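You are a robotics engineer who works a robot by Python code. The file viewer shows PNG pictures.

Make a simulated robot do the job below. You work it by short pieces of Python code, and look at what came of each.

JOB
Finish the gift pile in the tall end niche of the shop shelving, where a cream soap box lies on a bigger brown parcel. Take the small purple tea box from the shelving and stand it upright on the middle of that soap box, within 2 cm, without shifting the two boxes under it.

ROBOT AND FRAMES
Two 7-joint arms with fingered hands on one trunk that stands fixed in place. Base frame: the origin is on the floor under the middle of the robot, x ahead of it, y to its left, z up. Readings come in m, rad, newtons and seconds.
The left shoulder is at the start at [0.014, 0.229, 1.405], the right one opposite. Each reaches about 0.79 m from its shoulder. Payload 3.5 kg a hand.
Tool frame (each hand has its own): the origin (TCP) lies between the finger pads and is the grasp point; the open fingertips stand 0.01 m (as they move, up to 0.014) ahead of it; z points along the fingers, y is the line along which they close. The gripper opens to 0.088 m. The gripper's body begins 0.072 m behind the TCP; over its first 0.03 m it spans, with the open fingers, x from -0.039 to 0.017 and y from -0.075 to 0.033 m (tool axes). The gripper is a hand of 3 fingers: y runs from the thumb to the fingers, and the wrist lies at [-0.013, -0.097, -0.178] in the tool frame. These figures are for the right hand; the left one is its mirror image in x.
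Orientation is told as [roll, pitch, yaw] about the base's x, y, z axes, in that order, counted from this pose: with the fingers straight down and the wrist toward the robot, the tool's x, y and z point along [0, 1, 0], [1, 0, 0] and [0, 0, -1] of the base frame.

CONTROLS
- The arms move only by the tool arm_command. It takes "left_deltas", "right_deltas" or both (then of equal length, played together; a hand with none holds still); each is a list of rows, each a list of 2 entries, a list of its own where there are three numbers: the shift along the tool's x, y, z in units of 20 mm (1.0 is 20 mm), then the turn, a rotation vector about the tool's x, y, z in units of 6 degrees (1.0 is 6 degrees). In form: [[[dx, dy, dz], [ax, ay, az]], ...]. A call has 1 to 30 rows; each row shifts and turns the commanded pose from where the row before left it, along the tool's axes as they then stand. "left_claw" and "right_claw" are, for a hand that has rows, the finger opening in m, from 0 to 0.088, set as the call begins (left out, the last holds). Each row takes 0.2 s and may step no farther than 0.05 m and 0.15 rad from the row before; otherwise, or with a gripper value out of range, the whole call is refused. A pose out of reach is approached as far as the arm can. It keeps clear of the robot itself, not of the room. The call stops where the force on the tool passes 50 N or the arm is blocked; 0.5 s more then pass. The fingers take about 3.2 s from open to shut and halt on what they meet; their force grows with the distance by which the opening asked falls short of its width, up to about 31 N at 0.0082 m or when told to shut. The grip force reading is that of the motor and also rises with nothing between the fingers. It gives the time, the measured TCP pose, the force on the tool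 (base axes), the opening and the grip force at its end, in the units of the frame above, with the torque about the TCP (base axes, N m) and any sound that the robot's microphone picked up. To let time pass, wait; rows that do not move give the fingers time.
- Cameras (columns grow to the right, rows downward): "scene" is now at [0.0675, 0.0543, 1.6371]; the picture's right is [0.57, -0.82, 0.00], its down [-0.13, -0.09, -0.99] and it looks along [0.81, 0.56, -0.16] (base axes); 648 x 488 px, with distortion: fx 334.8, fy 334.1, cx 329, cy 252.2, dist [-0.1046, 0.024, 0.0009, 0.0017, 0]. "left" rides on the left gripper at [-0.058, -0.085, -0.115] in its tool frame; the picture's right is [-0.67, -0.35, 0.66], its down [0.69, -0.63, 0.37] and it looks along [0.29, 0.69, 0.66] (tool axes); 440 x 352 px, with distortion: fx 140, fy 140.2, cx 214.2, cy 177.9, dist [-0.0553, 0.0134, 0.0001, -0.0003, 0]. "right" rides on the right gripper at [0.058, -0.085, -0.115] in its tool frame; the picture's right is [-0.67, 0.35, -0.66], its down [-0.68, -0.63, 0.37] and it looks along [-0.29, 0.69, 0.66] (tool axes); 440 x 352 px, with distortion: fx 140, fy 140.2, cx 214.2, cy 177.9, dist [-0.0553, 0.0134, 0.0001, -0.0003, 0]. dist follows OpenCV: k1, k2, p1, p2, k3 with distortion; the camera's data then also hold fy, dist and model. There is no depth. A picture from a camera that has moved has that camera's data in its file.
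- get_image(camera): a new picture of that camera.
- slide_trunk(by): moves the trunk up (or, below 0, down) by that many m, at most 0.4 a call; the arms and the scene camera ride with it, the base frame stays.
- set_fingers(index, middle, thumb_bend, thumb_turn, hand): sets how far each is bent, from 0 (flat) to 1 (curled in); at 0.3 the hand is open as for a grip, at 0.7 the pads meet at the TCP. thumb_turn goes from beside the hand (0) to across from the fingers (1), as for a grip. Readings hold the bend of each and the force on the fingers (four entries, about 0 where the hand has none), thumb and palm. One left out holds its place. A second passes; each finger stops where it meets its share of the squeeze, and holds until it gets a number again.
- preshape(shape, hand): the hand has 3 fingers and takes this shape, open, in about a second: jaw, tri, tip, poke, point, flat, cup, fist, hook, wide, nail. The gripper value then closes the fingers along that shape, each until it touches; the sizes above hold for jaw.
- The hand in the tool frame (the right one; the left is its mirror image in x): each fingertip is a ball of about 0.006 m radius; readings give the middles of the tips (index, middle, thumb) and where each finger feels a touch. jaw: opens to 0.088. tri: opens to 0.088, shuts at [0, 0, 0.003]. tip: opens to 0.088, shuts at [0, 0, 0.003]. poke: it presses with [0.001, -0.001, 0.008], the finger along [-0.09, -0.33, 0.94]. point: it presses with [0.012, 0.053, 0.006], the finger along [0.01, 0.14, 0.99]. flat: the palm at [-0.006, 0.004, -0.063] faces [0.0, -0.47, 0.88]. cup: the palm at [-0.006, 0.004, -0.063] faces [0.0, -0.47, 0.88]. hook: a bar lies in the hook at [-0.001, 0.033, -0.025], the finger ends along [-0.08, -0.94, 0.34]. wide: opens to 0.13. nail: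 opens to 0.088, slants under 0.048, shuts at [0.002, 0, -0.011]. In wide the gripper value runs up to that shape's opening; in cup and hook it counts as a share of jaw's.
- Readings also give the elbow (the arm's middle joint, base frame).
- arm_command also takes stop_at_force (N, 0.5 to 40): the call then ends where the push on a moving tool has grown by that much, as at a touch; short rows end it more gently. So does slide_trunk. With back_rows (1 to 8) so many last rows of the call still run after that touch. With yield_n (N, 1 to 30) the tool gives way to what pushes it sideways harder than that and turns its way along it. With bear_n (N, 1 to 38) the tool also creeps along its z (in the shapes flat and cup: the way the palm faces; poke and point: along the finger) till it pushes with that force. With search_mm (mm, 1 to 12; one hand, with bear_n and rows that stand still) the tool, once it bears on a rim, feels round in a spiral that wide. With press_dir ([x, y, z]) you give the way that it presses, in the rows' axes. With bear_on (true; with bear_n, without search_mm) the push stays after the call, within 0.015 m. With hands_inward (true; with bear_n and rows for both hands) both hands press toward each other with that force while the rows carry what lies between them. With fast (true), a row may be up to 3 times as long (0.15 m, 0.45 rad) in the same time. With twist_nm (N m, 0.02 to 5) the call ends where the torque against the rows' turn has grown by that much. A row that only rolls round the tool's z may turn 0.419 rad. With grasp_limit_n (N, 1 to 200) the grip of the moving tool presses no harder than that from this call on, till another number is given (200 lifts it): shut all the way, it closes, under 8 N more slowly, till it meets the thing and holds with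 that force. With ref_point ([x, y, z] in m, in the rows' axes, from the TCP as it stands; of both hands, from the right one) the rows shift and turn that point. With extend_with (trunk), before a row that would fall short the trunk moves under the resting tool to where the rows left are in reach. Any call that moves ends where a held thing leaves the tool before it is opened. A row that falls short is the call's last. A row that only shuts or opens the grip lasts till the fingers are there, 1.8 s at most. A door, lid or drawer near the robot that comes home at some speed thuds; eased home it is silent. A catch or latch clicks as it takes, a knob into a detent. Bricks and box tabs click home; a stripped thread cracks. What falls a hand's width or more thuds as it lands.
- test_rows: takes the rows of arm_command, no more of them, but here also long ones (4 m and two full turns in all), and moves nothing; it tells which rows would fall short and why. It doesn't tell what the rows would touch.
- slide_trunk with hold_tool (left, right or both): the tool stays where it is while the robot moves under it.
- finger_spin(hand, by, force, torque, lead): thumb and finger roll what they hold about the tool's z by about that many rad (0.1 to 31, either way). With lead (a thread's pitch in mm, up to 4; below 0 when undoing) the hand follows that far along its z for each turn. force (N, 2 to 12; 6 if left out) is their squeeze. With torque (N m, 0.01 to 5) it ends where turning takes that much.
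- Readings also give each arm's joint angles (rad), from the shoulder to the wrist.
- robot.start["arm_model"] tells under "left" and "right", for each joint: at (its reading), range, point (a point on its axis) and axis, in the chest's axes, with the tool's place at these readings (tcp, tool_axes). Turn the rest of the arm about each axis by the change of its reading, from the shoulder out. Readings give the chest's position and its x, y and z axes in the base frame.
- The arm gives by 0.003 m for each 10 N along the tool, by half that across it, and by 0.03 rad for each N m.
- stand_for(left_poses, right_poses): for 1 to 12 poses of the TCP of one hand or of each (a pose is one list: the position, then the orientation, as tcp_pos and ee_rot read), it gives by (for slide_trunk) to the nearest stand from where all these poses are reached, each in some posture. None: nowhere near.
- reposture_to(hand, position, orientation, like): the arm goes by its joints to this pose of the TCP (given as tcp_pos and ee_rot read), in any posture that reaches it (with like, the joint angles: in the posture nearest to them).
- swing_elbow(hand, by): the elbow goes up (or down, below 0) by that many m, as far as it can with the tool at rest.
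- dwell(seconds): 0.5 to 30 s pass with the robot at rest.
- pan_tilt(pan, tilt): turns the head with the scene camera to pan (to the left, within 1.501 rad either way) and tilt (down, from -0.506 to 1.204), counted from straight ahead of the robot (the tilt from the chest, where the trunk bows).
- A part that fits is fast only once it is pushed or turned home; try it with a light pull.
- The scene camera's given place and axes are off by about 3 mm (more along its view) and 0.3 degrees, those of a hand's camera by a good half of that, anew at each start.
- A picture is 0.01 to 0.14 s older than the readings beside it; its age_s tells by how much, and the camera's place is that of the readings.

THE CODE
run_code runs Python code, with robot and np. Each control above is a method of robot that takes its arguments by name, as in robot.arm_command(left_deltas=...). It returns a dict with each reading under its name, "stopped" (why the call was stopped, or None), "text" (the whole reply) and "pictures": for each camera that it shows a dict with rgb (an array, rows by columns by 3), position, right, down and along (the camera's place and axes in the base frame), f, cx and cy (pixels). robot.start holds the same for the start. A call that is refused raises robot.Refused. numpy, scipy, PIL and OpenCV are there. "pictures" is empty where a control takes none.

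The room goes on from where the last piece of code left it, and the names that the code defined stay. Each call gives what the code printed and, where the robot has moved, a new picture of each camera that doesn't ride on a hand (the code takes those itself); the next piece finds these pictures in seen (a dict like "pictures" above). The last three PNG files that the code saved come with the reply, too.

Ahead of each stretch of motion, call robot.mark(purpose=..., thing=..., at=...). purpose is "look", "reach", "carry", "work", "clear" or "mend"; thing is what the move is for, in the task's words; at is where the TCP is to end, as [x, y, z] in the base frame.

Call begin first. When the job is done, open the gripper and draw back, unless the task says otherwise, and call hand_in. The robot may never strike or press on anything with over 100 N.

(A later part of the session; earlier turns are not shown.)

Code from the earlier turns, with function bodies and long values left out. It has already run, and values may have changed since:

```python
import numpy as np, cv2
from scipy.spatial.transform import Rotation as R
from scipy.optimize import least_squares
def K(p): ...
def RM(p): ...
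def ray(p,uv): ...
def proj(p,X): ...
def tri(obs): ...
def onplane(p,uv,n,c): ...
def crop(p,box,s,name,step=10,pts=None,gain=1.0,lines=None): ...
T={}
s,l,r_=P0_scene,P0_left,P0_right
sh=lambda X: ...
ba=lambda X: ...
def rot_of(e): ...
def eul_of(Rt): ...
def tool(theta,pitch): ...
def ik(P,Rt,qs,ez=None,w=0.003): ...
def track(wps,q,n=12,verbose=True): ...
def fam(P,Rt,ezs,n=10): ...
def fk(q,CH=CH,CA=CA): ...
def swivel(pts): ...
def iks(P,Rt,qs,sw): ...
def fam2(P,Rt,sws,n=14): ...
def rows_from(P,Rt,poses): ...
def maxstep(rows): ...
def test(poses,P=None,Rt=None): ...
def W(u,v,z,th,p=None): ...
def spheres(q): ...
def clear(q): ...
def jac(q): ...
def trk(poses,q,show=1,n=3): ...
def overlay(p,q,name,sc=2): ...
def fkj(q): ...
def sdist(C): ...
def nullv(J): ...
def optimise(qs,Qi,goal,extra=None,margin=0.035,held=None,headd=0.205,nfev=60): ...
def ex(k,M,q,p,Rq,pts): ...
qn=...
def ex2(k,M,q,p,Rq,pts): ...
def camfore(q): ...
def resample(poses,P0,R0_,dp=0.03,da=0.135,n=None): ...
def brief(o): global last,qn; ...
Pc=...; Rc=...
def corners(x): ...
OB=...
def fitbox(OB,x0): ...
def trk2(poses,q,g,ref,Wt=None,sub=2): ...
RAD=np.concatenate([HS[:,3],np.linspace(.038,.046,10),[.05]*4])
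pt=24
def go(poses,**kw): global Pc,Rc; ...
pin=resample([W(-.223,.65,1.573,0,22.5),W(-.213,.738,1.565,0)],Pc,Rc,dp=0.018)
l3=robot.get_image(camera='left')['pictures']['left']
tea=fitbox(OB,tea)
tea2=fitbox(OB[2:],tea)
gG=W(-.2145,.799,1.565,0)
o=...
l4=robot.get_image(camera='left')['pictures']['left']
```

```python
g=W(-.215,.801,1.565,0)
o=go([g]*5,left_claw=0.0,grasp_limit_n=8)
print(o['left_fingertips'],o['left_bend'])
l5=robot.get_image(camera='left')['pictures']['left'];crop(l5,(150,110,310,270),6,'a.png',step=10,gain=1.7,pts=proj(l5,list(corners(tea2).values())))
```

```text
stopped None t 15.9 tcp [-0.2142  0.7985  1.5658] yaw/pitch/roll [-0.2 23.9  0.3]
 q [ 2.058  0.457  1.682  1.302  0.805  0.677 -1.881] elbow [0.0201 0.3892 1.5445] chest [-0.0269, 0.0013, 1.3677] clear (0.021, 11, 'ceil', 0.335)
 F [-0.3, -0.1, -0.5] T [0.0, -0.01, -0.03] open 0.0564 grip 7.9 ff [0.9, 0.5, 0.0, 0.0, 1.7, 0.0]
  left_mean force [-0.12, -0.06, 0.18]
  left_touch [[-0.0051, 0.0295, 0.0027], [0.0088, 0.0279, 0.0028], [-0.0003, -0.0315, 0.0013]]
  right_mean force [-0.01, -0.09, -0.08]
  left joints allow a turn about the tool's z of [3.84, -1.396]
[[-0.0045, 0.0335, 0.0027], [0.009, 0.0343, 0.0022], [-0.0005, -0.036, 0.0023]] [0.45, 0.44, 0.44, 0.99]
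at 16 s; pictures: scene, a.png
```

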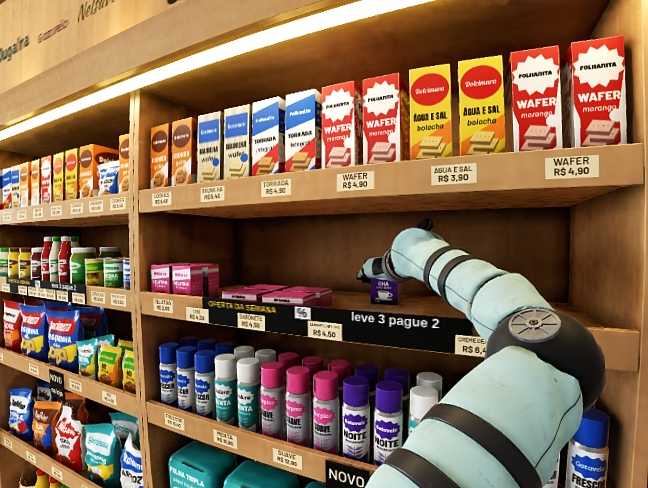

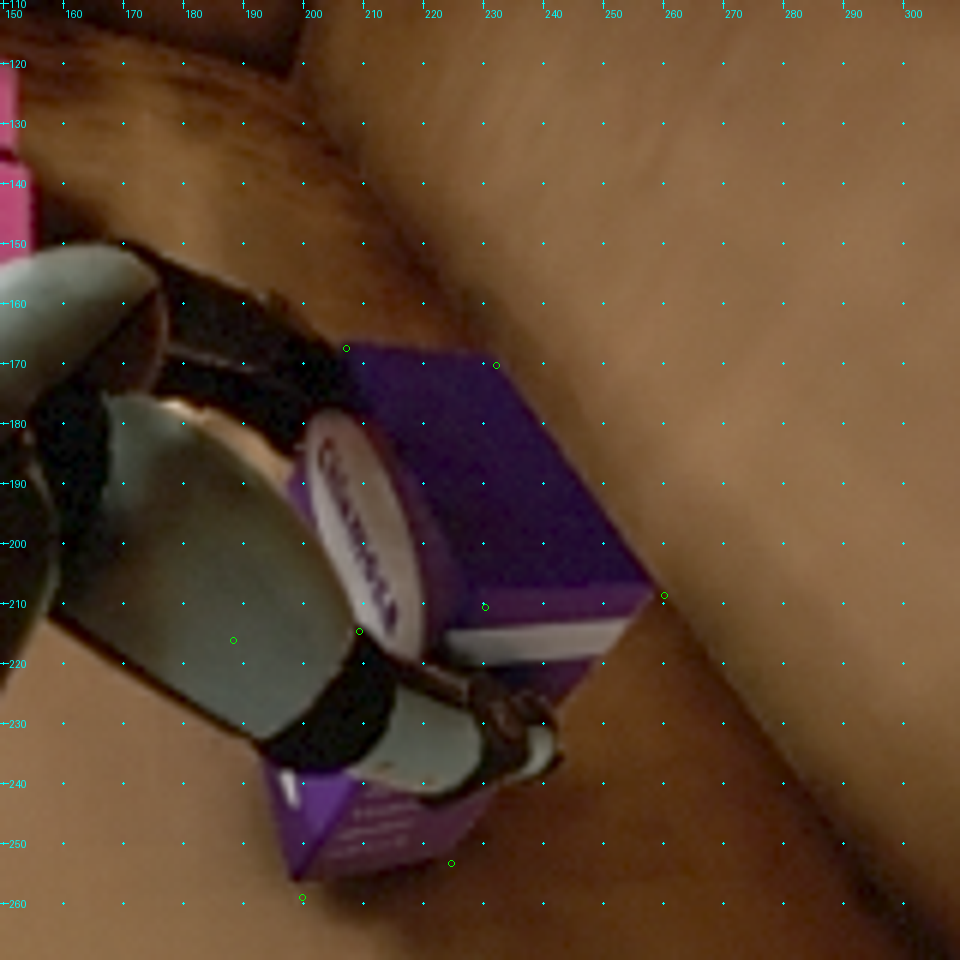

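```python
Pg_meas=np.array(last['left_tcp_pos']);Rg_meas=rot_of(last['left_ee_rot'])
held=np.array([Rg_meas.T@(c+ba([-.002,0,0])-Pg_meas) for c in corners(tea2).values()])
out=[W(-.215,.795,1.573,0),W(-.215,.74,1.575,0),W(-.215,.665,1.576,0),W(-.215,.642,1.587,0),W(-.215,.622,1.606,0),W(-.215,.60,1.614,0),W(-.21,.55,1.614,0)]
Q=trk(out,qn);qO=Q[-1];print([round(sdist(sh(p+held@Rq.T)).min(),3) for p,Rq in out])
gN=W(.315,.66,1.36,42);gF=W(.33,.724,1.33,42)
for name,w in {
 'A':[W(-.17,.52,1.6,0),W(-.1,.51,1.55,5),W(0,.51,1.49,15),W(.12,.51,1.43,25),W(.26,.54,1.38,35),gN,gF],
 'B':[W(-.17,.52,1.6,-10),W(-.1,.51,1.55,-15),W(0,.51,1.49,-15),W(.12,.51,1.43,-5),W(.27,.54,1.38,15),W(.315,.62,1.37,30),gF],
 'C':[W(-.2,.52,1.6,0),W(-.17,.51,1.5,0),W(-.1,.51,1.42,0),W(.12,.51,1.39,15),W(.26,.54,1.38,35),gN,gF],
 }.items():
    print(name);trk(w,qO,n=6);print(test(out+w))
for dz in [-.1,-.15,-.2,-.23]:
    q=qO
    for t in np.linspace(0,1,6)[1:]: q,e=ik(*out[-1],q,ez=fk(qO)[2][3][2]+dz*t,w=1e-4)
    print(dz,q.round(2),e,sh(fk(q)[2][3]));trk([W(-.17,.52,1.6,0),W(-.1,.51,1.55,5),W(0,.51,1.49,15),W(.12,.51,1.43,25),W(.26,.54,1.38,35),gN,gF],q,n=6)
```

```text
0 [-0.215  0.795  1.573] [ 2.07  0.46  1.68  1.29  0.8   0.69 -1.89] 0.0 el [0.02 0.39 1.55] (0.017, 11, 'ceil', 0.335)
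1 [-0.215  0.74   1.575] [ 2.19  0.33  1.72  1.56  0.84  0.58 -2.01] 0.0 el [0.04 0.34 1.57] (0.015, 11, 'ceil', 0.316)
2 [-0.215  0.665  1.576] [ 2.37  0.16  1.75  1.87  0.88  0.47 -2.14] 0.0 el [0.06 0.28 1.6 ] (0.014, 11, 'ceil', 0.277)
3 [-0.215  0.642  1.587] [ 2.41  0.12  1.73  1.92  0.85  0.49 -2.17] 0.0 el [0.07 0.26 1.6 ] (0.008, 11, 'ceil', 0.265)
4 [-0.215  0.622  1.606] [ 2.45  0.08  1.68  1.92  0.79  0.54 -2.18] 0.0 el [0.07 0.24 1.61] (0.018, 11, 'ceil', 0.252)
5 [-0.215  0.6    1.614] [ 2.49  0.04  1.65  1.97  0.75  0.57 -2.21] 0.0 el [0.07 0.22 1.61] (0.04, 11, 'ceil', 0.238)
6 [-0.21   0.55   1.614] [ 2.55 -0.09  1.62  2.1   0.7   0.59 -2.25] 0.0 el [0.08 0.18 1.6 ] (0.062, 0, 'lip', 0.208)
[np.float64(0.005), np.float64(0.007), np.float64(0.008), np.float64(0.019), np.float64(0.021), np.float64(0.016), np.float64(0.016)]
A
0 [-0.17  0.52  1.6 ] [ 2.51 -0.28  1.59  2.19  0.64  0.69 -2.19] 0.0 el [0.11 0.15 1.57] (0.065, 0, 'lip', 0.207)
1 [-0.1   0.51  1.55] [ 2.84 -0.4   2.14  2.3   0.19  0.5  -1.51] 0.0 el [0.08 0.07 1.57] (0.045, 0, 'lip', 0.133)
2 [0.   0.51 1.49] [ 2.97 -0.4   2.57  2.29 -0.    0.4  -1.05] 0.01 el [0.07 0.04 1.57] (0.028, 0, 'lip', 0.113)
3 [0.12 0.51 1.43] [ 2.75 -0.4   2.57  2.04  0.41  0.44 -1.36] 0.065 el [0.1  0.09 1.55] (-0.022, 0, 'below', 0.168)
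4 [0.26 0.54 1.38] [ 2.43 -0.4   2.57  1.51  0.1   0.6  -0.95] 0.062 el [0.14 0.14 1.5 ] (-0.0, 2, 'wall', 0.241)
5 [0.315 0.66  1.36 ] [ 2.15 -0.28  2.47  1.27 -0.04  0.38 -0.69] 0.0 el [0.15 0.22 1.47] (0.039, 3, 'wall', 0.295)
6 [0.33  0.724 1.33 ] [ 1.9  -0.11  2.36  0.89 -0.1   0.51 -0.68] 0.0 el [0.14 0.29 1.43] (0.041, 0, 'soap', 0.334)
every row is in reach
B
0 [-0.17  0.52  1.6 ] [ 2.31 -0.28  1.45  2.12  0.48  0.85 -2.  ] 0.0 el [0.13 0.18 1.53] (0.066, 4, 'lip', 0.249)
1 [-0.1   0.51  1.55] [ 1.78 -0.4   1.02  2.11  0.5   1.31 -2.08] 0.0 el [0.16 0.22 1.4 ] (0.042, 4, 'lip', 0.324)
2 [0.   0.51 1.49] [ 1.34 -0.4   0.6   1.96  0.39  1.86 -2.13] 0.0 el [0.14 0.24 1.3 ] (0.041, 4, 'lip', 0.355)
3 [0.12 0.51 1.43] [ 1.13 -0.4   0.32  1.73  0.39  2.22 -2.12] 0.0 el [0.13 0.23 1.25] (0.05, 4, 'below', 0.365)
4 [0.27 0.54 1.38] [ 1.15 -0.29  0.17  1.33  0.84  2.24 -1.85] 0.0 el [0.12 0.26 1.25] (0.017, 0, 'wall', 0.367)
5 [0.315 0.62  1.37 ] [ 1.17 -0.08  0.13  1.18  1.42  1.91 -1.63] 0.0 el [0.1  0.32 1.27] (0.043, 2, 'wall', 0.373)
6 [0.33  0.724 1.33 ] [ 1.2   0.1   0.21  0.88  1.88  1.38 -1.39] 0.0 el [0.08 0.37 1.29] (0.041, 0, 'soap', 0.377)
every row is in reach
C
0 [-0.2   0.52  1.6 ] [ 2.57 -0.2   1.61  2.21  0.69  0.6  -2.26] 0.0 el [0.09 0.15 1.59] (0.065, 0, 'lip', 0.195)
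1 [-0.17  0.51  1.5 ] [ 2.53 -0.38  1.85  2.5   1.02  0.38 -2.25] 0.0 el [0.12 0.13 1.55] (0.049, 0, 'lip', 0.204)
2 [-0.1   0.51  1.42] [ 2.79 -0.37  2.57  2.51 -0.54  0.28 -0.25] 0.002 el [0.09 0.09 1.57] (0.048, 0, 'below', 0.155)
3 [0.12 0.51 1.39] [ 2.59 -0.4   2.57  1.87  0.01  0.69 -0.93] 0.081 el [0.12 0.12 1.53] (-0.027, 0, 'below', 0.206)
4 [0.26 0.54 1.38] [ 2.43 -0.4   2.57  1.51  0.1   0.6  -0.95] 0.062 el [0.14 0.14 1.5 ] (-0.0, 2, 'wall', 0.241)
5 [0.315 0.66  1.36 ] [ 2.15 -0.28  2.47  1.27 -0.04  0.38 -0.69] 0.0 el [0.15 0.22 1.47] (0.039, 3, 'wall', 0.295)
6 [0.33  0.724 1.33 ] [ 1.9  -0.11  2.36  0.89 -0.1   0.51 -0.68] 0.0 el [0.14 0.29 1.43] (0.041, 0, 'soap', 0.334)
every row is in reach
-0.1 [ 1.97  0.06  1.02  2.09  1.07  1.29 -2.82] 3.719296402260931e-08 [0.1083 0.3139 1.5048]
0 [-0.17  0.52  1.6 ] [ 1.93 -0.1   0.95  2.18  0.95  1.33 -2.76] 0.0 el [0.13 0.28 1.47] (0.065, 0, 'lip', 0.318)
1 [-0.1   0.51  1.55] [ 1.78 -0.35  0.9   2.3   0.92  1.37 -2.65] 0.0 el [0.16 0.23 1.41] (0.045, 0, 'lip', 0.325)
2 [0.   0.51 1.49] [ 1.31 -0.4   0.51  2.31  0.92  1.77 -2.65] 0.0 el [0.14 0.24 1.29] (0.036, 0, 'lip', 0.35)
3 [0.12 0.51 1.43] [ 0.99 -0.4   0.2   2.14  0.99  1.99 -2.41] 0.0 el [0.11 0.23 1.22] (0.028, 0, 'below', 0.372)
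4 [0.26 0.54 1.38] [ 0.96 -0.27  0.08  1.72  1.27  1.99 -2.01] 0.0 el [0.1  0.26 1.21] (0.006, 0, 'wall', 0.378)
5 [0.315 0.66  1.36 ] [ 1.1   0.    0.17  1.26  1.77  1.65 -1.67] 0.0 el [0.08 0.34 1.25] (0.039, 3, 'wall', 0.38)
6 [0.33  0.724 1.33 ] [ 1.2   0.11  0.2   0.88  1.89  1.38 -1.39] 0.0 el [0.08 0.37 1.29] (0.041, 0, 'soap', 0.377)
-0.15 [ 1.73  0.27  0.78  2.08  1.08  1.71 -3.  ] 0.0005839949872043896 [0.0762 0.3852 1.4578]
0 [-0.17  0.52  1.6 ] [ 1.7   0.12  0.7   2.17  0.94  1.74 -2.98] 0.0 el [0.11 0.35 1.44] (0.065, 0, 'lip', 0.346)
1 [-0.1   0.51  1.55] [ 1.54 -0.11  0.61  2.29  0.88  1.79 -2.89] 0.0 el [0.13 0.31 1.37] (0.045, 0, 'lip', 0.346)
2 [0.   0.51 1.49] [ 1.28 -0.35  0.45  2.31  0.91  1.86 -2.7 ] 0.0 el [0.14 0.25 1.29] (0.036, 0, 'lip', 0.352)
3 [0.12 0.51 1.43] [ 0.99 -0.4   0.2   2.14  0.99  1.99 -2.41] 0.0 el [0.11 0.23 1.22] (0.028, 0, 'below', 0.372)
4 [0.26 0.54 1.38] [ 0.96 -0.27  0.08  1.72  1.27  1.99 -2.01] 0.0 el [0.1  0.26 1.21] (0.006, 0, 'wall', 0.378)
5 [0.315 0.66  1.36 ] [ 1.1   0.    0.17  1.26  1.77  1.65 -1.67] 0.0 el [0.08 0.34 1.25] (0.039, 3, 'wall', 0.38)
6 [0.33  0.724 1.33 ] [ 1.2   0.11  0.2   0.88  1.89  1.38 -1.39] 0.0 el [0.08 0.37 1.29] (0.041, 0, 'soap', 0.377)
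-0.2 [ 1.67  0.3   0.74  2.08  1.08  1.78 -3.  ] 0.0073316001096958485 [0.0686 0.3975 1.4433]
0 [-0.17  0.52  1.6 ] [ 1.68  0.14  0.67  2.17  0.94  1.78 -3.  ] 0.0 el [0.1  0.36 1.43] (0.065, 0, 'lip', 0.347)
1 [-0.1   0.51  1.55] [ 1.52 -0.09  0.58  2.29  0.87  1.84 -2.92] 0.0 el [0.13 0.32 1.36] (0.045, 0, 'lip', 0.347)
2 [0.   0.51 1.49] [ 1.26 -0.32  0.42  2.31  0.9   1.91 -2.72] 0.0 el [0.13 0.26 1.28] (0.036, 0, 'lip', 0.353)
3 [0.12 0.51 1.43] [ 0.99 -0.4   0.2   2.14  0.99  1.99 -2.41] 0.0 el [0.11 0.23 1.22] (0.028, 0, 'below', 0.372)
4 [0.26 0.54 1.38] [ 0.96 -0.27  0.08  1.72  1.27  1.99 -2.01] 0.0 el [0.1  0.26 1.21] (0.006, 0, 'wall', 0.378)
5 [0.315 0.66  1.36 ] [ 1.1   0.    0.17  1.26  1.77  1.65 -1.67] 0.0 el [0.08 0.34 1.25] (0.039, 3, 'wall', 0.38)
6 [0.33  0.724 1.33 ] [ 1.2   0.11  0.2   0.88  1.89  1.38 -1.39] 0.0 el [0.08 0.37 1.29] (0.041, 0, 'soap', 0.377)
-0.23 [ 1.64  0.32  0.71  2.08  1.08  1.82 -3.  ] 0.01128087360101774 [0.0638 0.4041 1.435 ]
0 [-0.17  0.52  1.6 ] [ 1.68  0.14  0.67  2.17  0.94  1.79 -3.  ] 0.0 el [0.1  0.36 1.43] (0.065, 0, 'lip', 0.348)
1 [-0.1   0.51  1.55] [ 1.52 -0.09  0.58  2.29  0.87  1.84 -2.92] 0.0 el [0.13 0.32 1.36] (0.045, 0, 'lip', 0.347)
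2 [0.   0.51 1.49] [ 1.26 -0.31  0.42  2.31  0.89  1.91 -2.72] 0.0 el [0.13 0.26 1.28] (0.036, 0, 'lip', 0.353)
3 [0.12 0.51 1.43] [ 0.99 -0.4   0.2   2.14  0.99  1.99 -2.41] 0.0 el [0.11 0.23 1.22] (0.028, 0, 'below', 0.372)
4 [0.26 0.54 1.38] [ 0.96 -0.27  0.08  1.72  1.27  1.99 -2.01] 0.0 el [0.1  0.26 1.21] (0.006, 0, 'wall', 0.378)
5 [0.315 0.66  1.36 ] [ 1.1   0.    0.17  1.26  1.77  1.65 -1.67] 0.0 el [0.08 0.34 1.25] (0.039, 3, 'wall', 0.38)
6 [0.33  0.724 1.33 ] [ 1.2   0.11  0.2   0.88  1.89  1.38 -1.39] 0.0 el [0.08 0.37 1.29] (0.041, 0, 'soap', 0.377)
at 16 s; pictures: scene
```

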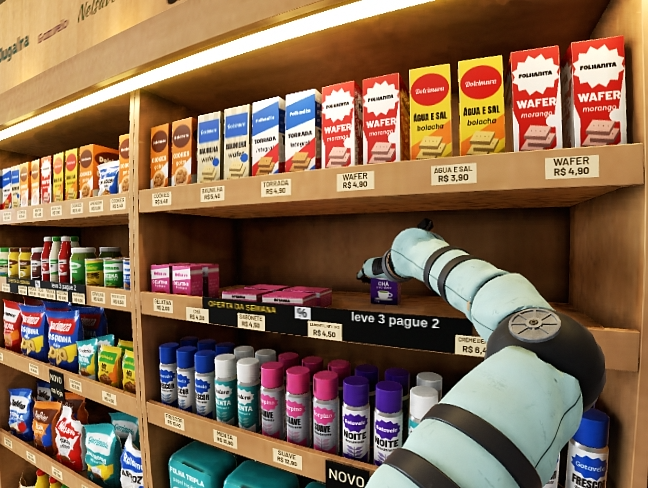

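```python
robot.mark(purpose='carry',thing='purple tea box',at=gF[0].tolist())
o=go([W(-.215,.801,1.567,0),W(-.215,.799,1.572,0),W(-.215,.79,1.575,0)]+[W(-.215,v,1.575,0) for v in (.772,.75,.727,.704,.685)],grasp_limit_n=14)
print(o['left_fingertips'],o['left_bend'])
l6=robot.get_image(camera='left')['pictures']['left']
hp=lambda o:np.array(o['left_tcp_pos'])+held@rot_of(o['left_ee_rot']).T
crop(l6,(150,110,310,270),6,'a.png',step=10,gain=1.7,pts=proj(l6,hp(o)))
```

```text
stopped None t 18.6 tcp [-0.2152  0.6825  1.579 ] yaw/pitch/roll [-0.2 23.9  0.3]
 q [ 2.33   0.192  1.737  1.803  0.866  0.492 -2.112] elbow [0.0626 0.2952 1.5934] chest [-0.0282, 0.0005, 1.3664] clear (0.011, 11, 'ceil', 0.286)
 F [-0.3, 0.9, -0.9] T [0.0, 0.03, 0.0] open 0.0533 grip 13.9 ff [8.3, 4.4, 0.0, 0.1, 12.8, 0.0]
  left_touch [[-0.0052, 0.0305, 0.0024], [0.0092, 0.0298, 0.0031], [0.0005, -0.0286, 0.0034]]
  left joints allow a turn about the tool's z of [0.0, -6.283]
[[-0.0038, 0.0328, 0.0032], [0.009, 0.0343, 0.0022], [0.0005, -0.0333, 0.0026]] [0.45, 0.45, 0.46, 1.0]
at 19 s; pictures: scene, a.png
```

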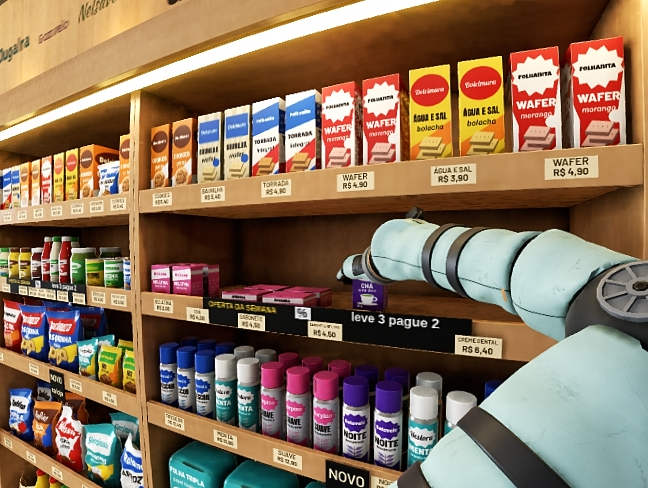

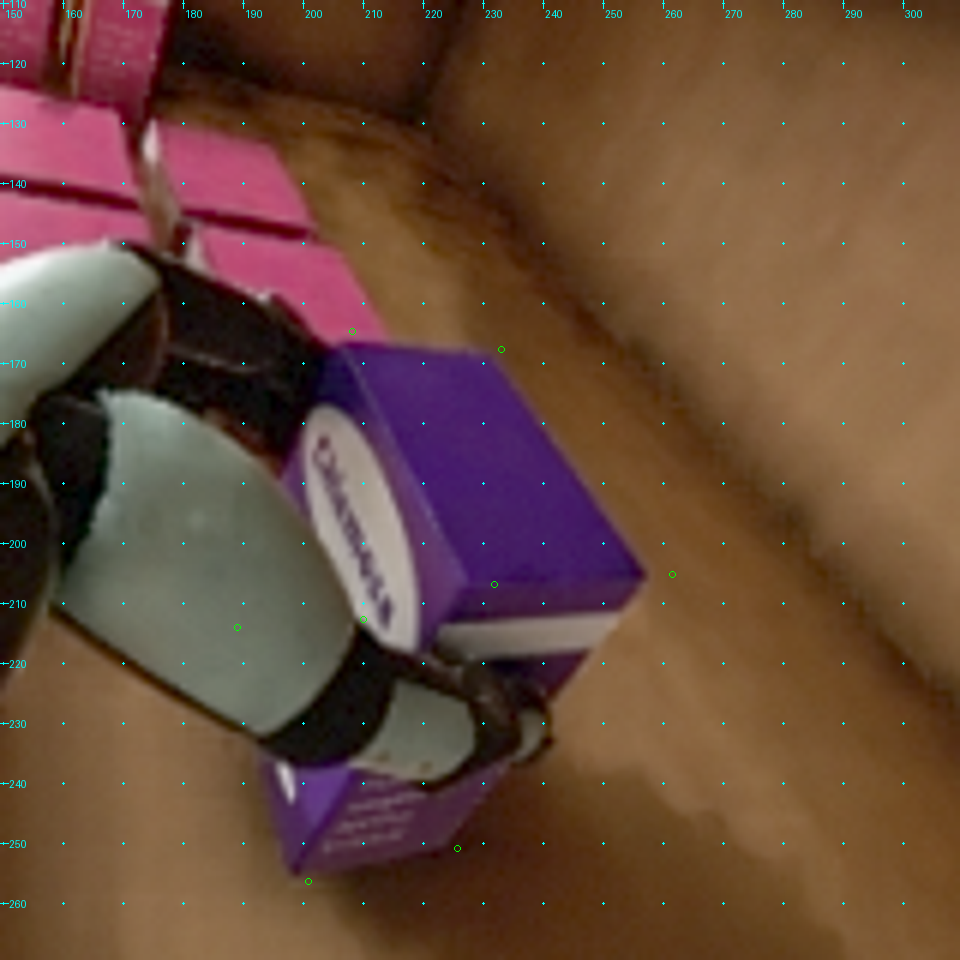

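```python
Pc=np.array(last['left_tcp_pos'])-[0,0,0.001]
out=[W(-.215,.668,1.577,0,23),W(-.215,.653,1.58,0,22),W(-.215,.640,1.588,0,21),W(-.215,.629,1.60,0,21),W(-.215,.617,1.611,0,21.5),W(-.215,.60,1.617,0,22.5),W(-.214,.578,1.618,-1,23.5),W(-.21,.553,1.618,-3),W(-.2,.53,1.616,-5)]
acr=resample([W(-.17,.512,1.603,-8),W(-.1,.505,1.555,-9),W(0,.50,1.495,-3),W(.12,.495,1.44,10),W(.22,.497,1.40,22),W(.275,.52,1.38,30),W(.305,.575,1.368,36),W(.315,.62,1.362,39)],*out[-1],dp=0.033,da=0.09)
path=out+acr;print(len(path),maxstep(rows_from(Pc,Rc,path)))
Q=trk(path,qn,n=1);print([float(round(sdist(sh(p+held@Rq.T)).min(),3)) for p,Rq in path]);print(test(path))
```

```text
29 (np.float64(0.033827145857798134), np.float64(0.07240910872924156))
0 [-0.215  0.668  1.577] [ 2.37  0.17  1.76  1.86  0.9   0.44 -2.13] 0.0 el [0.06 0.28 1.6 ] (0.015, 11, 'ceil', 0.278)
1 [-0.215  0.653  1.58 ] [ 2.4   0.13  1.76  1.92  0.92  0.41 -2.15] 0.0 el [0.06 0.26 1.6 ] (0.014, 11, 'ceil', 0.268)
2 [-0.215  0.64   1.588] [ 2.44  0.1   1.76  1.95  0.92  0.4  -2.17] 0.0 el [0.07 0.25 1.61] (0.015, 11, 'ceil', 0.259)
3 [-0.215  0.629  1.6  ] [ 2.45  0.08  1.72  1.96  0.88  0.44 -2.17] 0.0 el [0.07 0.24 1.61] (0.018, 11, 'ceil', 0.253)
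4 [-0.215  0.617  1.611] [ 2.47  0.06  1.69  1.96  0.83  0.49 -2.18] 0.0 el [0.07 0.23 1.61] (0.027, 11, 'ceil', 0.246)
5 [-0.215  0.6    1.617] [ 2.49  0.03  1.66  1.98  0.78  0.54 -2.2 ] 0.0 el [0.07 0.22 1.61] (0.042, 11, 'ceil', 0.236)
6 [-0.214  0.578  1.618] [ 2.5  -0.02  1.62  2.02  0.72  0.59 -2.2 ] 0.0 el [0.08 0.21 1.61] (0.061, 11, 'ceil', 0.228)
7 [-0.21   0.553  1.618] [ 2.48 -0.09  1.57  2.06  0.65  0.65 -2.18] 0.0 el [0.09 0.2  1.59] (0.065, 0, 'lip', 0.224)
8 [-0.2    0.53   1.616] [ 2.45 -0.17  1.52  2.11  0.59  0.71 -2.15] 0.0 el [0.1  0.18 1.58] (0.074, 0, 'lip', 0.223)
9 [-0.174  0.514  1.605] [ 2.37 -0.28  1.47  2.14  0.5   0.81 -2.06] 0.0 el [0.12 0.17 1.54] (0.075, 4, 'lip', 0.235)
10 [-0.148  0.507  1.589] [ 2.31 -0.38  1.46  2.17  0.46  0.88 -1.99] 0.0 el [0.14 0.16 1.51] (0.068, 4, 'lip', 0.246)
11 [-0.121  0.506  1.569] [ 1.97 -0.4   1.15  2.18  0.6   1.13 -2.18] 0.0 el [0.16 0.2  1.45] (0.058, 4, 'lip', 0.299)
12 [-0.093  0.505  1.551] [ 1.74 -0.4   0.92  2.17  0.62  1.35 -2.26] 0.0 el [0.16 0.22 1.39] (0.053, 4, 'lip', 0.327)
13 [-0.066  0.503  1.533] [ 1.57 -0.4   0.76  2.17  0.62  1.52 -2.32] 0.0 el [0.16 0.23 1.35] (0.055, 4, 'lip', 0.341)
14 [-0.038  0.502  1.516] [ 1.44 -0.4   0.62  2.15  0.61  1.66 -2.35] 0.0 el [0.15 0.24 1.32] (0.058, 4, 'lip', 0.349)
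15 [-0.01  0.5   1.5 ] [ 1.33 -0.4   0.51  2.13  0.59  1.79 -2.35] 0.0 el [0.14 0.24 1.3 ] (0.06, 4, 'lip', 0.355)
16 [0.019 0.499 1.485] [ 1.24 -0.4   0.41  2.1   0.58  1.9  -2.36] 0.0 el [0.14 0.24 1.28] (0.061, 0, 'below', 0.359)
17 [0.049 0.498 1.471] [ 1.17 -0.4   0.33  2.07  0.59  1.99 -2.36] 0.0 el [0.13 0.23 1.26] (0.059, 0, 'below', 0.363)
18 [0.078 0.496 1.458] [ 1.12 -0.4   0.26  2.03  0.6   2.06 -2.35] 0.0 el [0.12 0.23 1.25] (0.058, 0, 'below', 0.365)
19 [0.108 0.495 1.445] [ 1.07 -0.4   0.2   1.98  0.62  2.12 -2.32] 0.0 el [0.12 0.23 1.24] (0.056, 0, 'below', 0.367)
20 [0.139 0.494 1.432] [ 1.04 -0.4   0.15  1.92  0.66  2.16 -2.28] 0.0 el [0.12 0.23 1.23] (0.054, 0, 'below', 0.369)
21 [0.17  0.493 1.42 ] [ 1.01 -0.4   0.11  1.87  0.71  2.18 -2.23] 0.0 el [0.11 0.23 1.22] (0.052, 0, 'below', 0.37)
22 [0.2   0.494 1.408] [ 1.   -0.39  0.07  1.8   0.78  2.2  -2.18] 0.0 el [0.11 0.23 1.22] (0.049, 0, 'below', 0.371)
23 [0.229 0.499 1.397] [ 0.99 -0.35  0.04  1.73  0.88  2.21 -2.12] 0.0 el [0.11 0.24 1.22] (0.042, 0, 'wall', 0.373)
24 [0.259 0.509 1.386] [ 1.   -0.3   0.01  1.65  1.01  2.2  -2.05] 0.0 el [0.1  0.25 1.22] (0.031, 0, 'wall', 0.375)
25 [0.283 0.529 1.377] [ 1.01 -0.23 -0.    1.58  1.17  2.16 -1.96] 0.0 el [0.1  0.27 1.22] (0.03, 0, 'wall', 0.377)
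26 [0.298 0.558 1.371] [ 1.03 -0.14 -0.    1.5   1.34  2.08 -1.87] 0.0 el [0.09 0.3  1.23] (0.031, 1, 'wall', 0.379)
27 [0.309 0.588 1.366] [ 1.05 -0.07  0.01  1.42  1.5   1.98 -1.79] 0.0 el [0.09 0.32 1.23] (0.036, 2, 'wall', 0.38)
28 [0.315 0.62  1.362] [ 1.07 -0.01  0.04  1.34  1.65  1.86 -1.71] 0.0 el [0.08 0.34 1.24] (0.04, 3, 'wall', 0.381)
[0.009, 0.011, 0.019, 0.029, 0.021, 0.018, 0.021, 0.02, 0.026, 0.035, 0.041, 0.042, 0.043, 0.045, 0.047, 0.049, 0.052, 0.052, 0.052, 0.051, 0.05, 0.05, 0.05, 0.043, 0.051, 0.062, 0.064, 0.059, 0.034]
every row is in reach
at 19 s; pictures: scene
```

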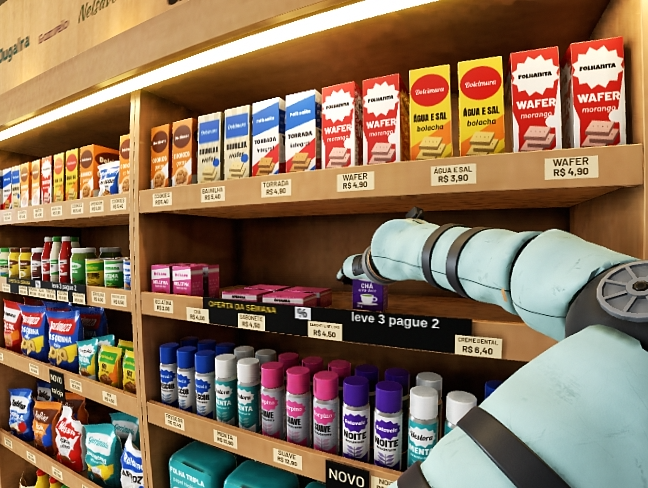

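```python
robot.mark(purpose='carry',thing='purple tea box',at=gF[0].tolist())
o=go(path);o7=o
l7=robot.get_image(camera='left')['pictures']['left']
soapc=[T[k] for k in ['soapFL','soapFR','soapBR','soapBL']]
crop(l7,(120,100,400,352),4,'a.png',step=20,gain=1.5,pts=np.vstack([proj(l7,hp(o)),proj(l7,soapc)]))
```

```text
stopped None t 26.7 tcp [0.3164 0.623  1.3612] yaw/pitch/roll [38.8 24.1  0. ]
 q [ 1.154  0.363 -0.463  1.347  1.967  2.231 -1.592] elbow [0.0342 0.4137 1.2868] chest [-0.0269, 0.0007, 1.3665] clear (0.04, 3, 'wall', 0.385)
 F [0.1, -0.1, -1.1] T [-0.02, 0.03, -0.01] open 0.0533 grip 13.8 ff [8.3, 4.7, 0.0, 0.1, 13.0, 0.1]
  left_touch [[-0.0039, 0.03, 0.003], [0.0093, 0.0303, 0.0033], [-0.0002, -0.0296, 0.0024]]
  left joints allow a turn about the tool's z of [6.283, -3.316]
at 27 s; pictures: scene, a.png
```

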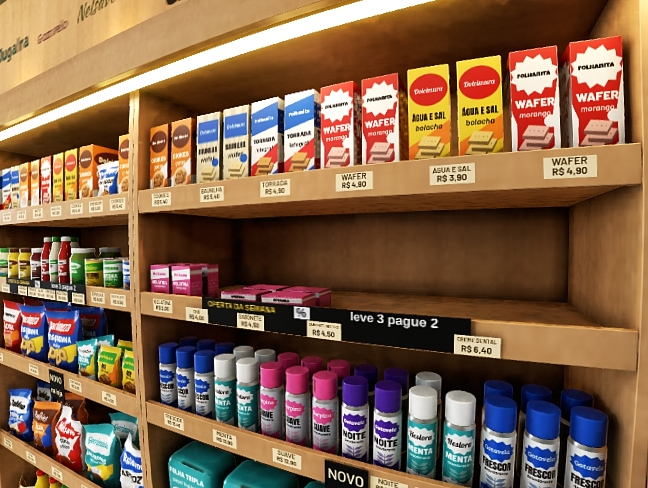

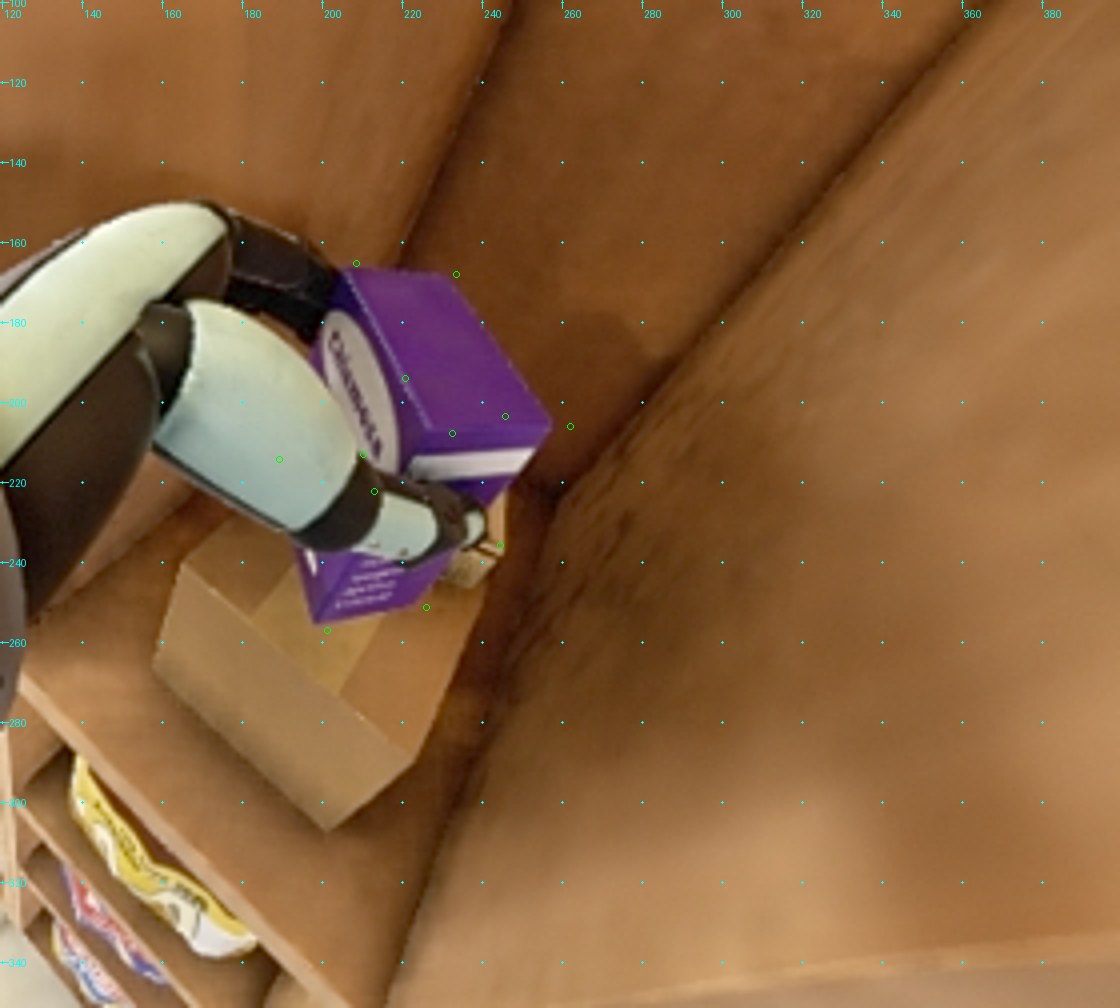

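```python
robot.mark(purpose='look',thing='cream soap box',at=list(map(float,last['left_tcp_pos'])))
o=robot.pan_tilt(pan=0.42,tilt=0.40);brief(o)
s7=robot.get_image(camera='scene')['pictures']['scene']
crop(s7,(270,170,450,370),5,'a.png',step=10,gain=1.4,pts=np.vstack([proj(s7,hp(o)),proj(s7,soapc)]))
crop(l7,(150,210,260,320),9,'b.png',step=10,gain=1.2,pts=proj(l7,[T[k] for k in ['parFL','parFR','parFLb','parFRb','soapFR']]))
crop(l7,(180,155,270,265),9,'c.png',step=10,gain=1.3)
```

```text
stopped None t 28.2 tcp [0.3162 0.623  1.3613] yaw/pitch/roll [38.8 24.1  0. ]
 q [ 1.154  0.363 -0.463  1.347  1.967  2.231 -1.592] elbow [0.0342 0.4137 1.2868] chest [-0.0271, 0.0007, 1.3665] clear (0.04, 3, 'wall', 0.385)
 F [0.6, -0.1, -0.8] T [0.0, -0.02, -0.02] open 0.0533 grip 13.8 ff [8.7, 4.7, 0.1, 0.0, 13.5, 0.0]
  left_touch [[-0.0061, 0.0294, 0.0023], [0.0092, 0.0306, 0.0025], [0.0005, -0.0295, 0.0028]]
at 28 s; pictures: scene, a.png, b.png, c.png
```

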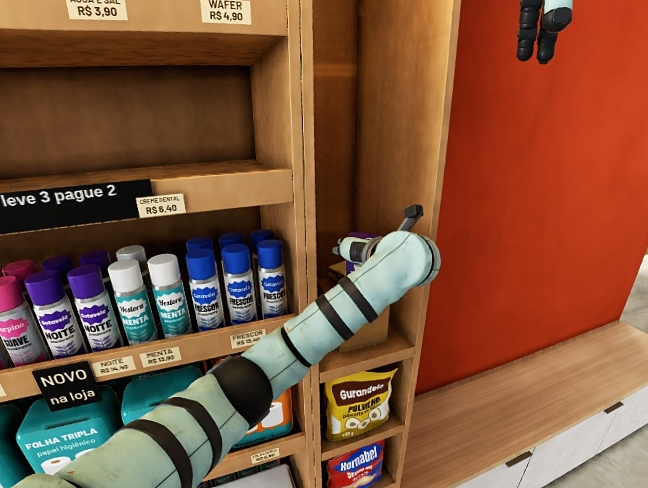

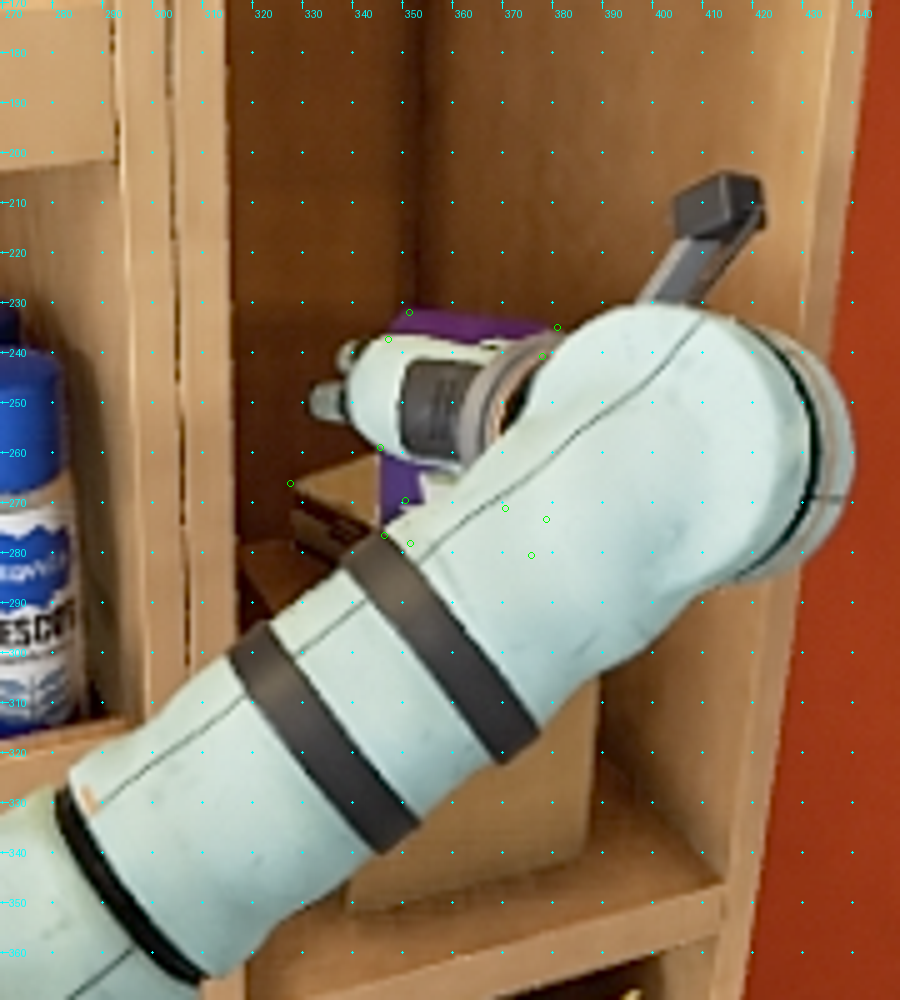

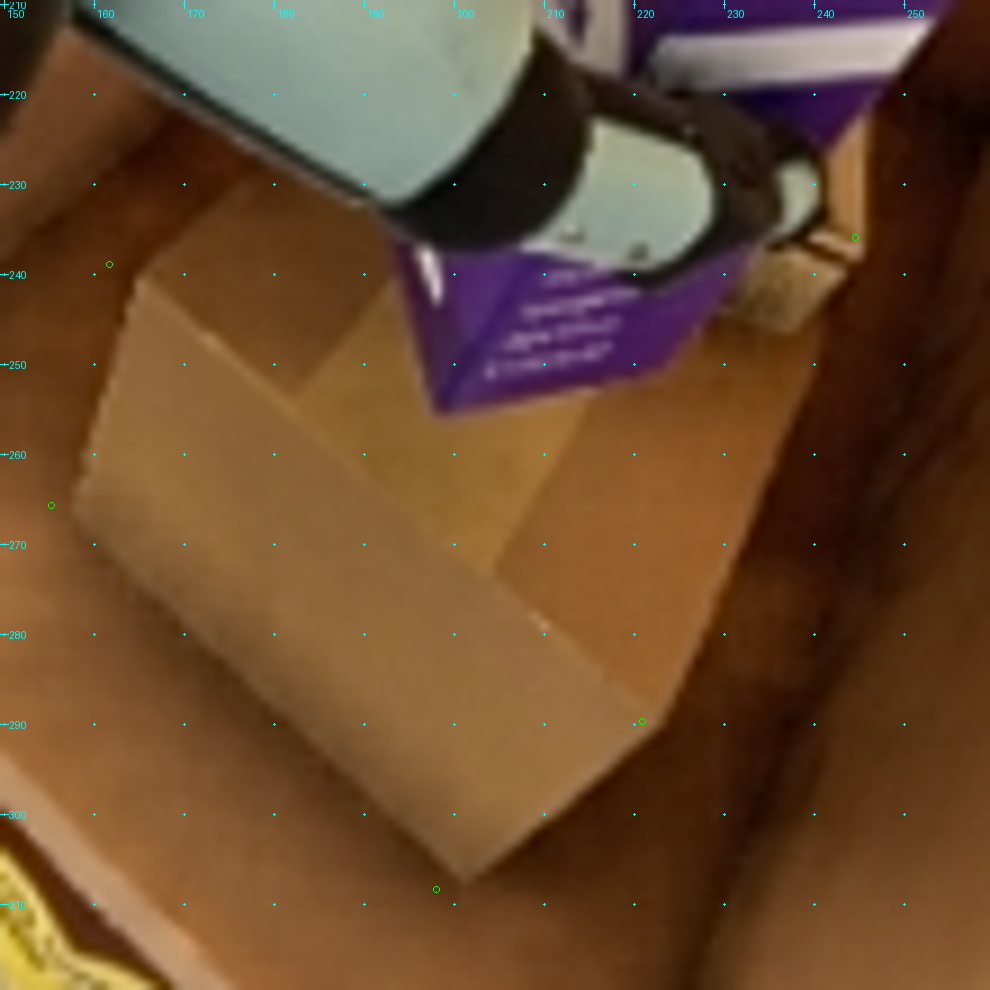

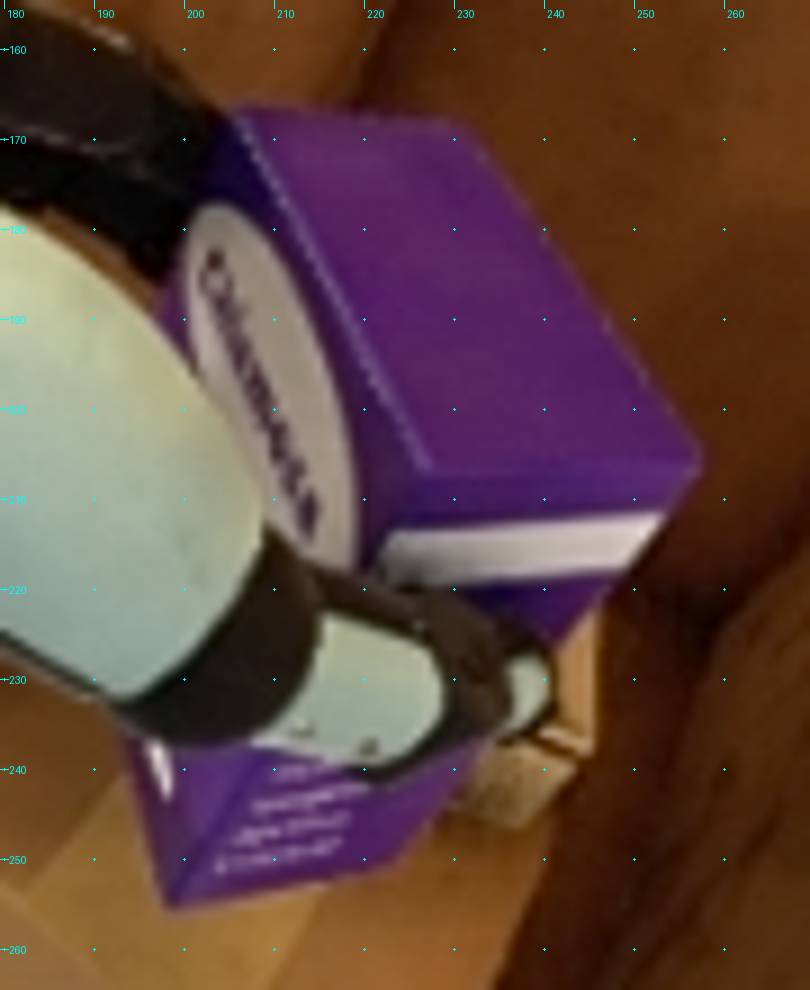

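```python
OS=[(s,{'TL':(419,376.6),'TR':(439,370),'bTR':(412,354.3),'bTL':(393.2,361),'BL':(418.5,390.3),'BR':(438.2,383.5)}),
(r_,{'TL':(141.6,124.6),'TR':(154.6,125.2),'bTR':(147.3,108.7),'bTL':(134.4,108.4),'BL':(140.3,129.8)}),
(l7,{'TR':(245.5,238.2),'BR':(237.2,246.8)}),(s7,{'bTL':(328,266.2)})]
soap=fitbox(OS,[.33,.724,1.24,.3,.06,.088,.033])
OP=[(s,{'TL':(405.7,413),'TR':(460.3,404.7),'BL':(402.6,458.5),'BR':(455.5,449.3)}),(r_,{'TL':(126.2,138.8),'TR':(155,144.5),'bTL':(125.3,110.5)}),(l7,{'TL':(164.8,240.7),'TR':(223,290),'BL':(157.4,266.3),'BR':(201.4,307.5)})]
par=fitbox(OP,[.32,.7,1.13,0,.115,.17,.105])
ob={'TL':(205.6,166.5),'bTL':(230.6,168),'bTR':(257.6,205.6),'TR':(227.3,207),'BR':(198,255.7),'bBR':(223,250.6)}
Pm=np.array(o7['left_tcp_pos']);Rm_=rot_of(o7['left_ee_rot'])
loc={k:sh(v) for k,v in corners([0,0,0,0,*tea2[4:]]).items()}
def f(x): 
    Rr=R.from_euler('xyz',x[3:]).as_matrix();return np.concatenate([proj(l7,ba(x[:3]+Rr@loc[k]))[0]-uv for k,uv in ob.items()])
ft=least_squares(f,[.316,.623,1.304,0,0,-.68]);print(ft.x[:3],np.degrees(ft.x[3:]),ft.fun.round(1),'bottom centre - tcp',ft.x[:3]-sh(Pm))
bc=Rm_.T@(ba(ft.x[:3])-Pm);print(bc)
top=ba([soap[0],soap[1],soap[2]+soap[6]])
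for th in [40,44,48,52]:
    Rf=tool(th,pt);Pf=top-Rf@bc;print(th,sh(Pf));Q=trk([(Pf+[0,0,.015],Rf),(Pf,Rf)],qn,n=5);C,r=spheres(Q[-1]);print((sdist(C)[:,4]-RAD).round(3)[:16]);print(test([(Pf+[0,0,.015],Rf),(Pf-[0,0,.01],Rf)]))
```

```text
[0.3321 0.7258 1.2388 0.2999 0.0591 0.0877 0.0318] yaw 17.185473846487042 res [ 0.4  0.9  0.6  0.4  0.4  0.5 -0.2 -0.5 -0.   0.7  0.4 -0.   0.7  0.6
  0.4  0.3  0.4  0.7  0.4 -0.4 -0.2 -0.2 -0.3 -1.4  0.1 -0.8 -0.4 -0.4]
[ 0.3233  0.6924  1.127  -0.0078  0.1171  0.1501  0.1051] yaw -0.44515387035817333 res [ 0.4  0.4  0.2  0.7  0.5  0.2  0.2  0.2  0.7  0.1  0.2 -0.2  0.7 -0.
 -0.5 -1.  -0.1 -0.5 -0.2 -0.2  0.5 -0.3]
[0.314  0.6277 1.3003] [ -0.123   -0.4376 -39.7412] [ 0.1 -0.9 -0.1  0.5 -0.4  0.1  0.1  0.1  0.3  0.2  0.1 -0. ] bottom centre - tcp [-0.0024  0.0047 -0.0609]
[0.0547 0.0048 0.0268]
40 [0.3344 0.721  1.3314]
0 [0.334 0.721 1.346] [ 1.27  0.33 -0.33  0.82  2.24  1.61 -1.25] 0.0 el [0.06 0.41 1.32] (0.04, 14, 'wall', 0.377)
1 [0.334 0.721 1.331] [ 1.25  0.32 -0.33  0.82  2.23  1.59 -1.22] 0.0 el [0.05 0.41 1.31] (0.04, 14, 'wall', 0.379)
[0.082 0.068 0.061 0.059 0.165 0.144 0.111 0.062 0.063 0.059 0.062 0.132
 0.056 0.047 0.045 0.052]
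every row is in reach
44 [0.334  0.7208 1.3314]
0 [0.334 0.721 1.346] [ 1.23  0.35 -0.3   0.91  2.29  1.57 -1.3 ] 0.0 el [0.04 0.41 1.31] (0.032, 13, 'wall', 0.381)
1 [0.334 0.721 1.331] [ 1.2   0.34 -0.31  0.91  2.28  1.55 -1.27] 0.0 el [0.04 0.41 1.3 ] (0.032, 13, 'wall', 0.382)
[0.083 0.069 0.061 0.056 0.162 0.14  0.106 0.056 0.055 0.049 0.048 0.123
 0.044 0.037 0.039 0.048]
every row is in reach
48 [0.3337 0.7207 1.3314]
0 [0.334 0.721 1.346] [ 1.19  0.37 -0.28  0.98  2.35  1.52 -1.34] 0.0 el [0.03 0.42 1.3 ] (0.023, 13, 'wall', 0.384)
1 [0.334 0.721 1.331] [ 1.16  0.37 -0.28  0.98  2.35  1.5  -1.32] 0.0 el [0.03 0.42 1.29] (0.023, 13, 'wall', 0.385)
[0.086 0.07  0.06  0.054 0.159 0.136 0.102 0.051 0.047 0.04  0.035 0.114
 0.032 0.028 0.033 0.044]
every row is in reach
52 [0.3333 0.7206 1.3314]
0 [0.333 0.721 1.346] [ 1.15  0.39 -0.25  1.04  2.42  1.47 -1.39] 0.0 el [0.03 0.42 1.29] (0.015, 13, 'wall', 0.386)
1 [0.333 0.721 1.331] [ 1.13  0.38 -0.26  1.04  2.41  1.45 -1.36] 0.0 el [0.02 0.42 1.28] (0.015, 13, 'wall', 0.388)
[0.088 0.072 0.06  0.052 0.156 0.132 0.097 0.045 0.04  0.03  0.021 0.105
 0.02  0.02  0.029 0.04 ]
every row is in reach
at 28 s; pictures: scene
```

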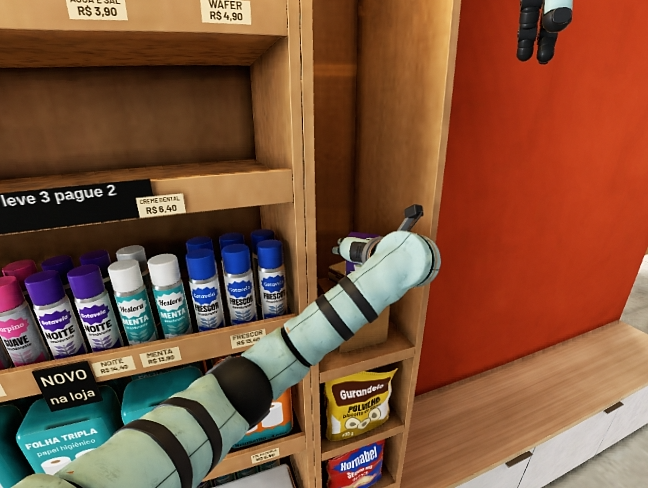

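```python
Rf=tool(42,pt);Pf=top-Rf@bc;print(sh(Pf))
robot.mark(purpose='carry',thing='purple tea box',at=Pf.tolist())
Pc=np.array(last['left_tcp_pos'])
mid_=(Pc+(Pf-Pc)*0.7);mid_[2]=1.354
o=go(resample([(mid_,tool(41,pt)),(Pf+[0,0,.011],Rf)],Pc,Rc,dp=0.015));o8=o
held=np.array([Rm_.T@(ba(ft.x[:3]+R.from_euler('xyz',ft.x[3:]).as_matrix()@v)-Pm) for v in loc.values()])
l8=robot.get_image(camera='left')['pictures']['left'];s8=robot.get_image(camera='scene')['pictures']['scene'];r8=robot.get_image(camera='right')['pictures']['right']
sc=corners(soap);sl_=[sc[k] for k in ['TL','TR','bTR','bTL','TL']]
crop(l8,(160,155,280,300),7,'a.png',step=10,gain=1.4,pts=proj(l8,hp(o)),lines=[proj(l8,sl_)])
crop(s8,(290,190,420,320),7,'b.png',step=10,gain=1.4,pts=proj(s8,hp(o)),lines=[proj(s8,sl_)])
crop(r8,(100,70,200,170),9,'c.png',step=10,gain=1.4,pts=proj(r8,hp(o)),lines=[proj(r8,sl_)])
```

```text
[0.3342 0.7209 1.3314]
stopped None t 30.1 tcp [0.3342 0.7206 1.3442] yaw/pitch/roll [41.7 24.2 -0.1]
 q [ 1.234  0.339 -0.309  0.906  2.241  1.618 -1.293] elbow [0.0474 0.4142 1.3124] chest [-0.0266, 0.0007, 1.3665] clear (0.039, 13, 'wall', 0.38)
 F [-0.2, -0.5, -0.2] T [-0.01, -0.01, 0.02] open 0.0512 grip 13.9 ff [9.0, 4.6, 0.0, 0.0, 13.6, 0.1]
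  left_touch [[-0.0049, 0.0306, 0.0031], [0.0093, 0.0294, 0.0027], [0.0008, -0.0296, 0.0019]]
  left joints allow a turn about the tool's z of [3.84, -0.873]
at 30 s; pictures: scene, a.png, b.png, c.png
```

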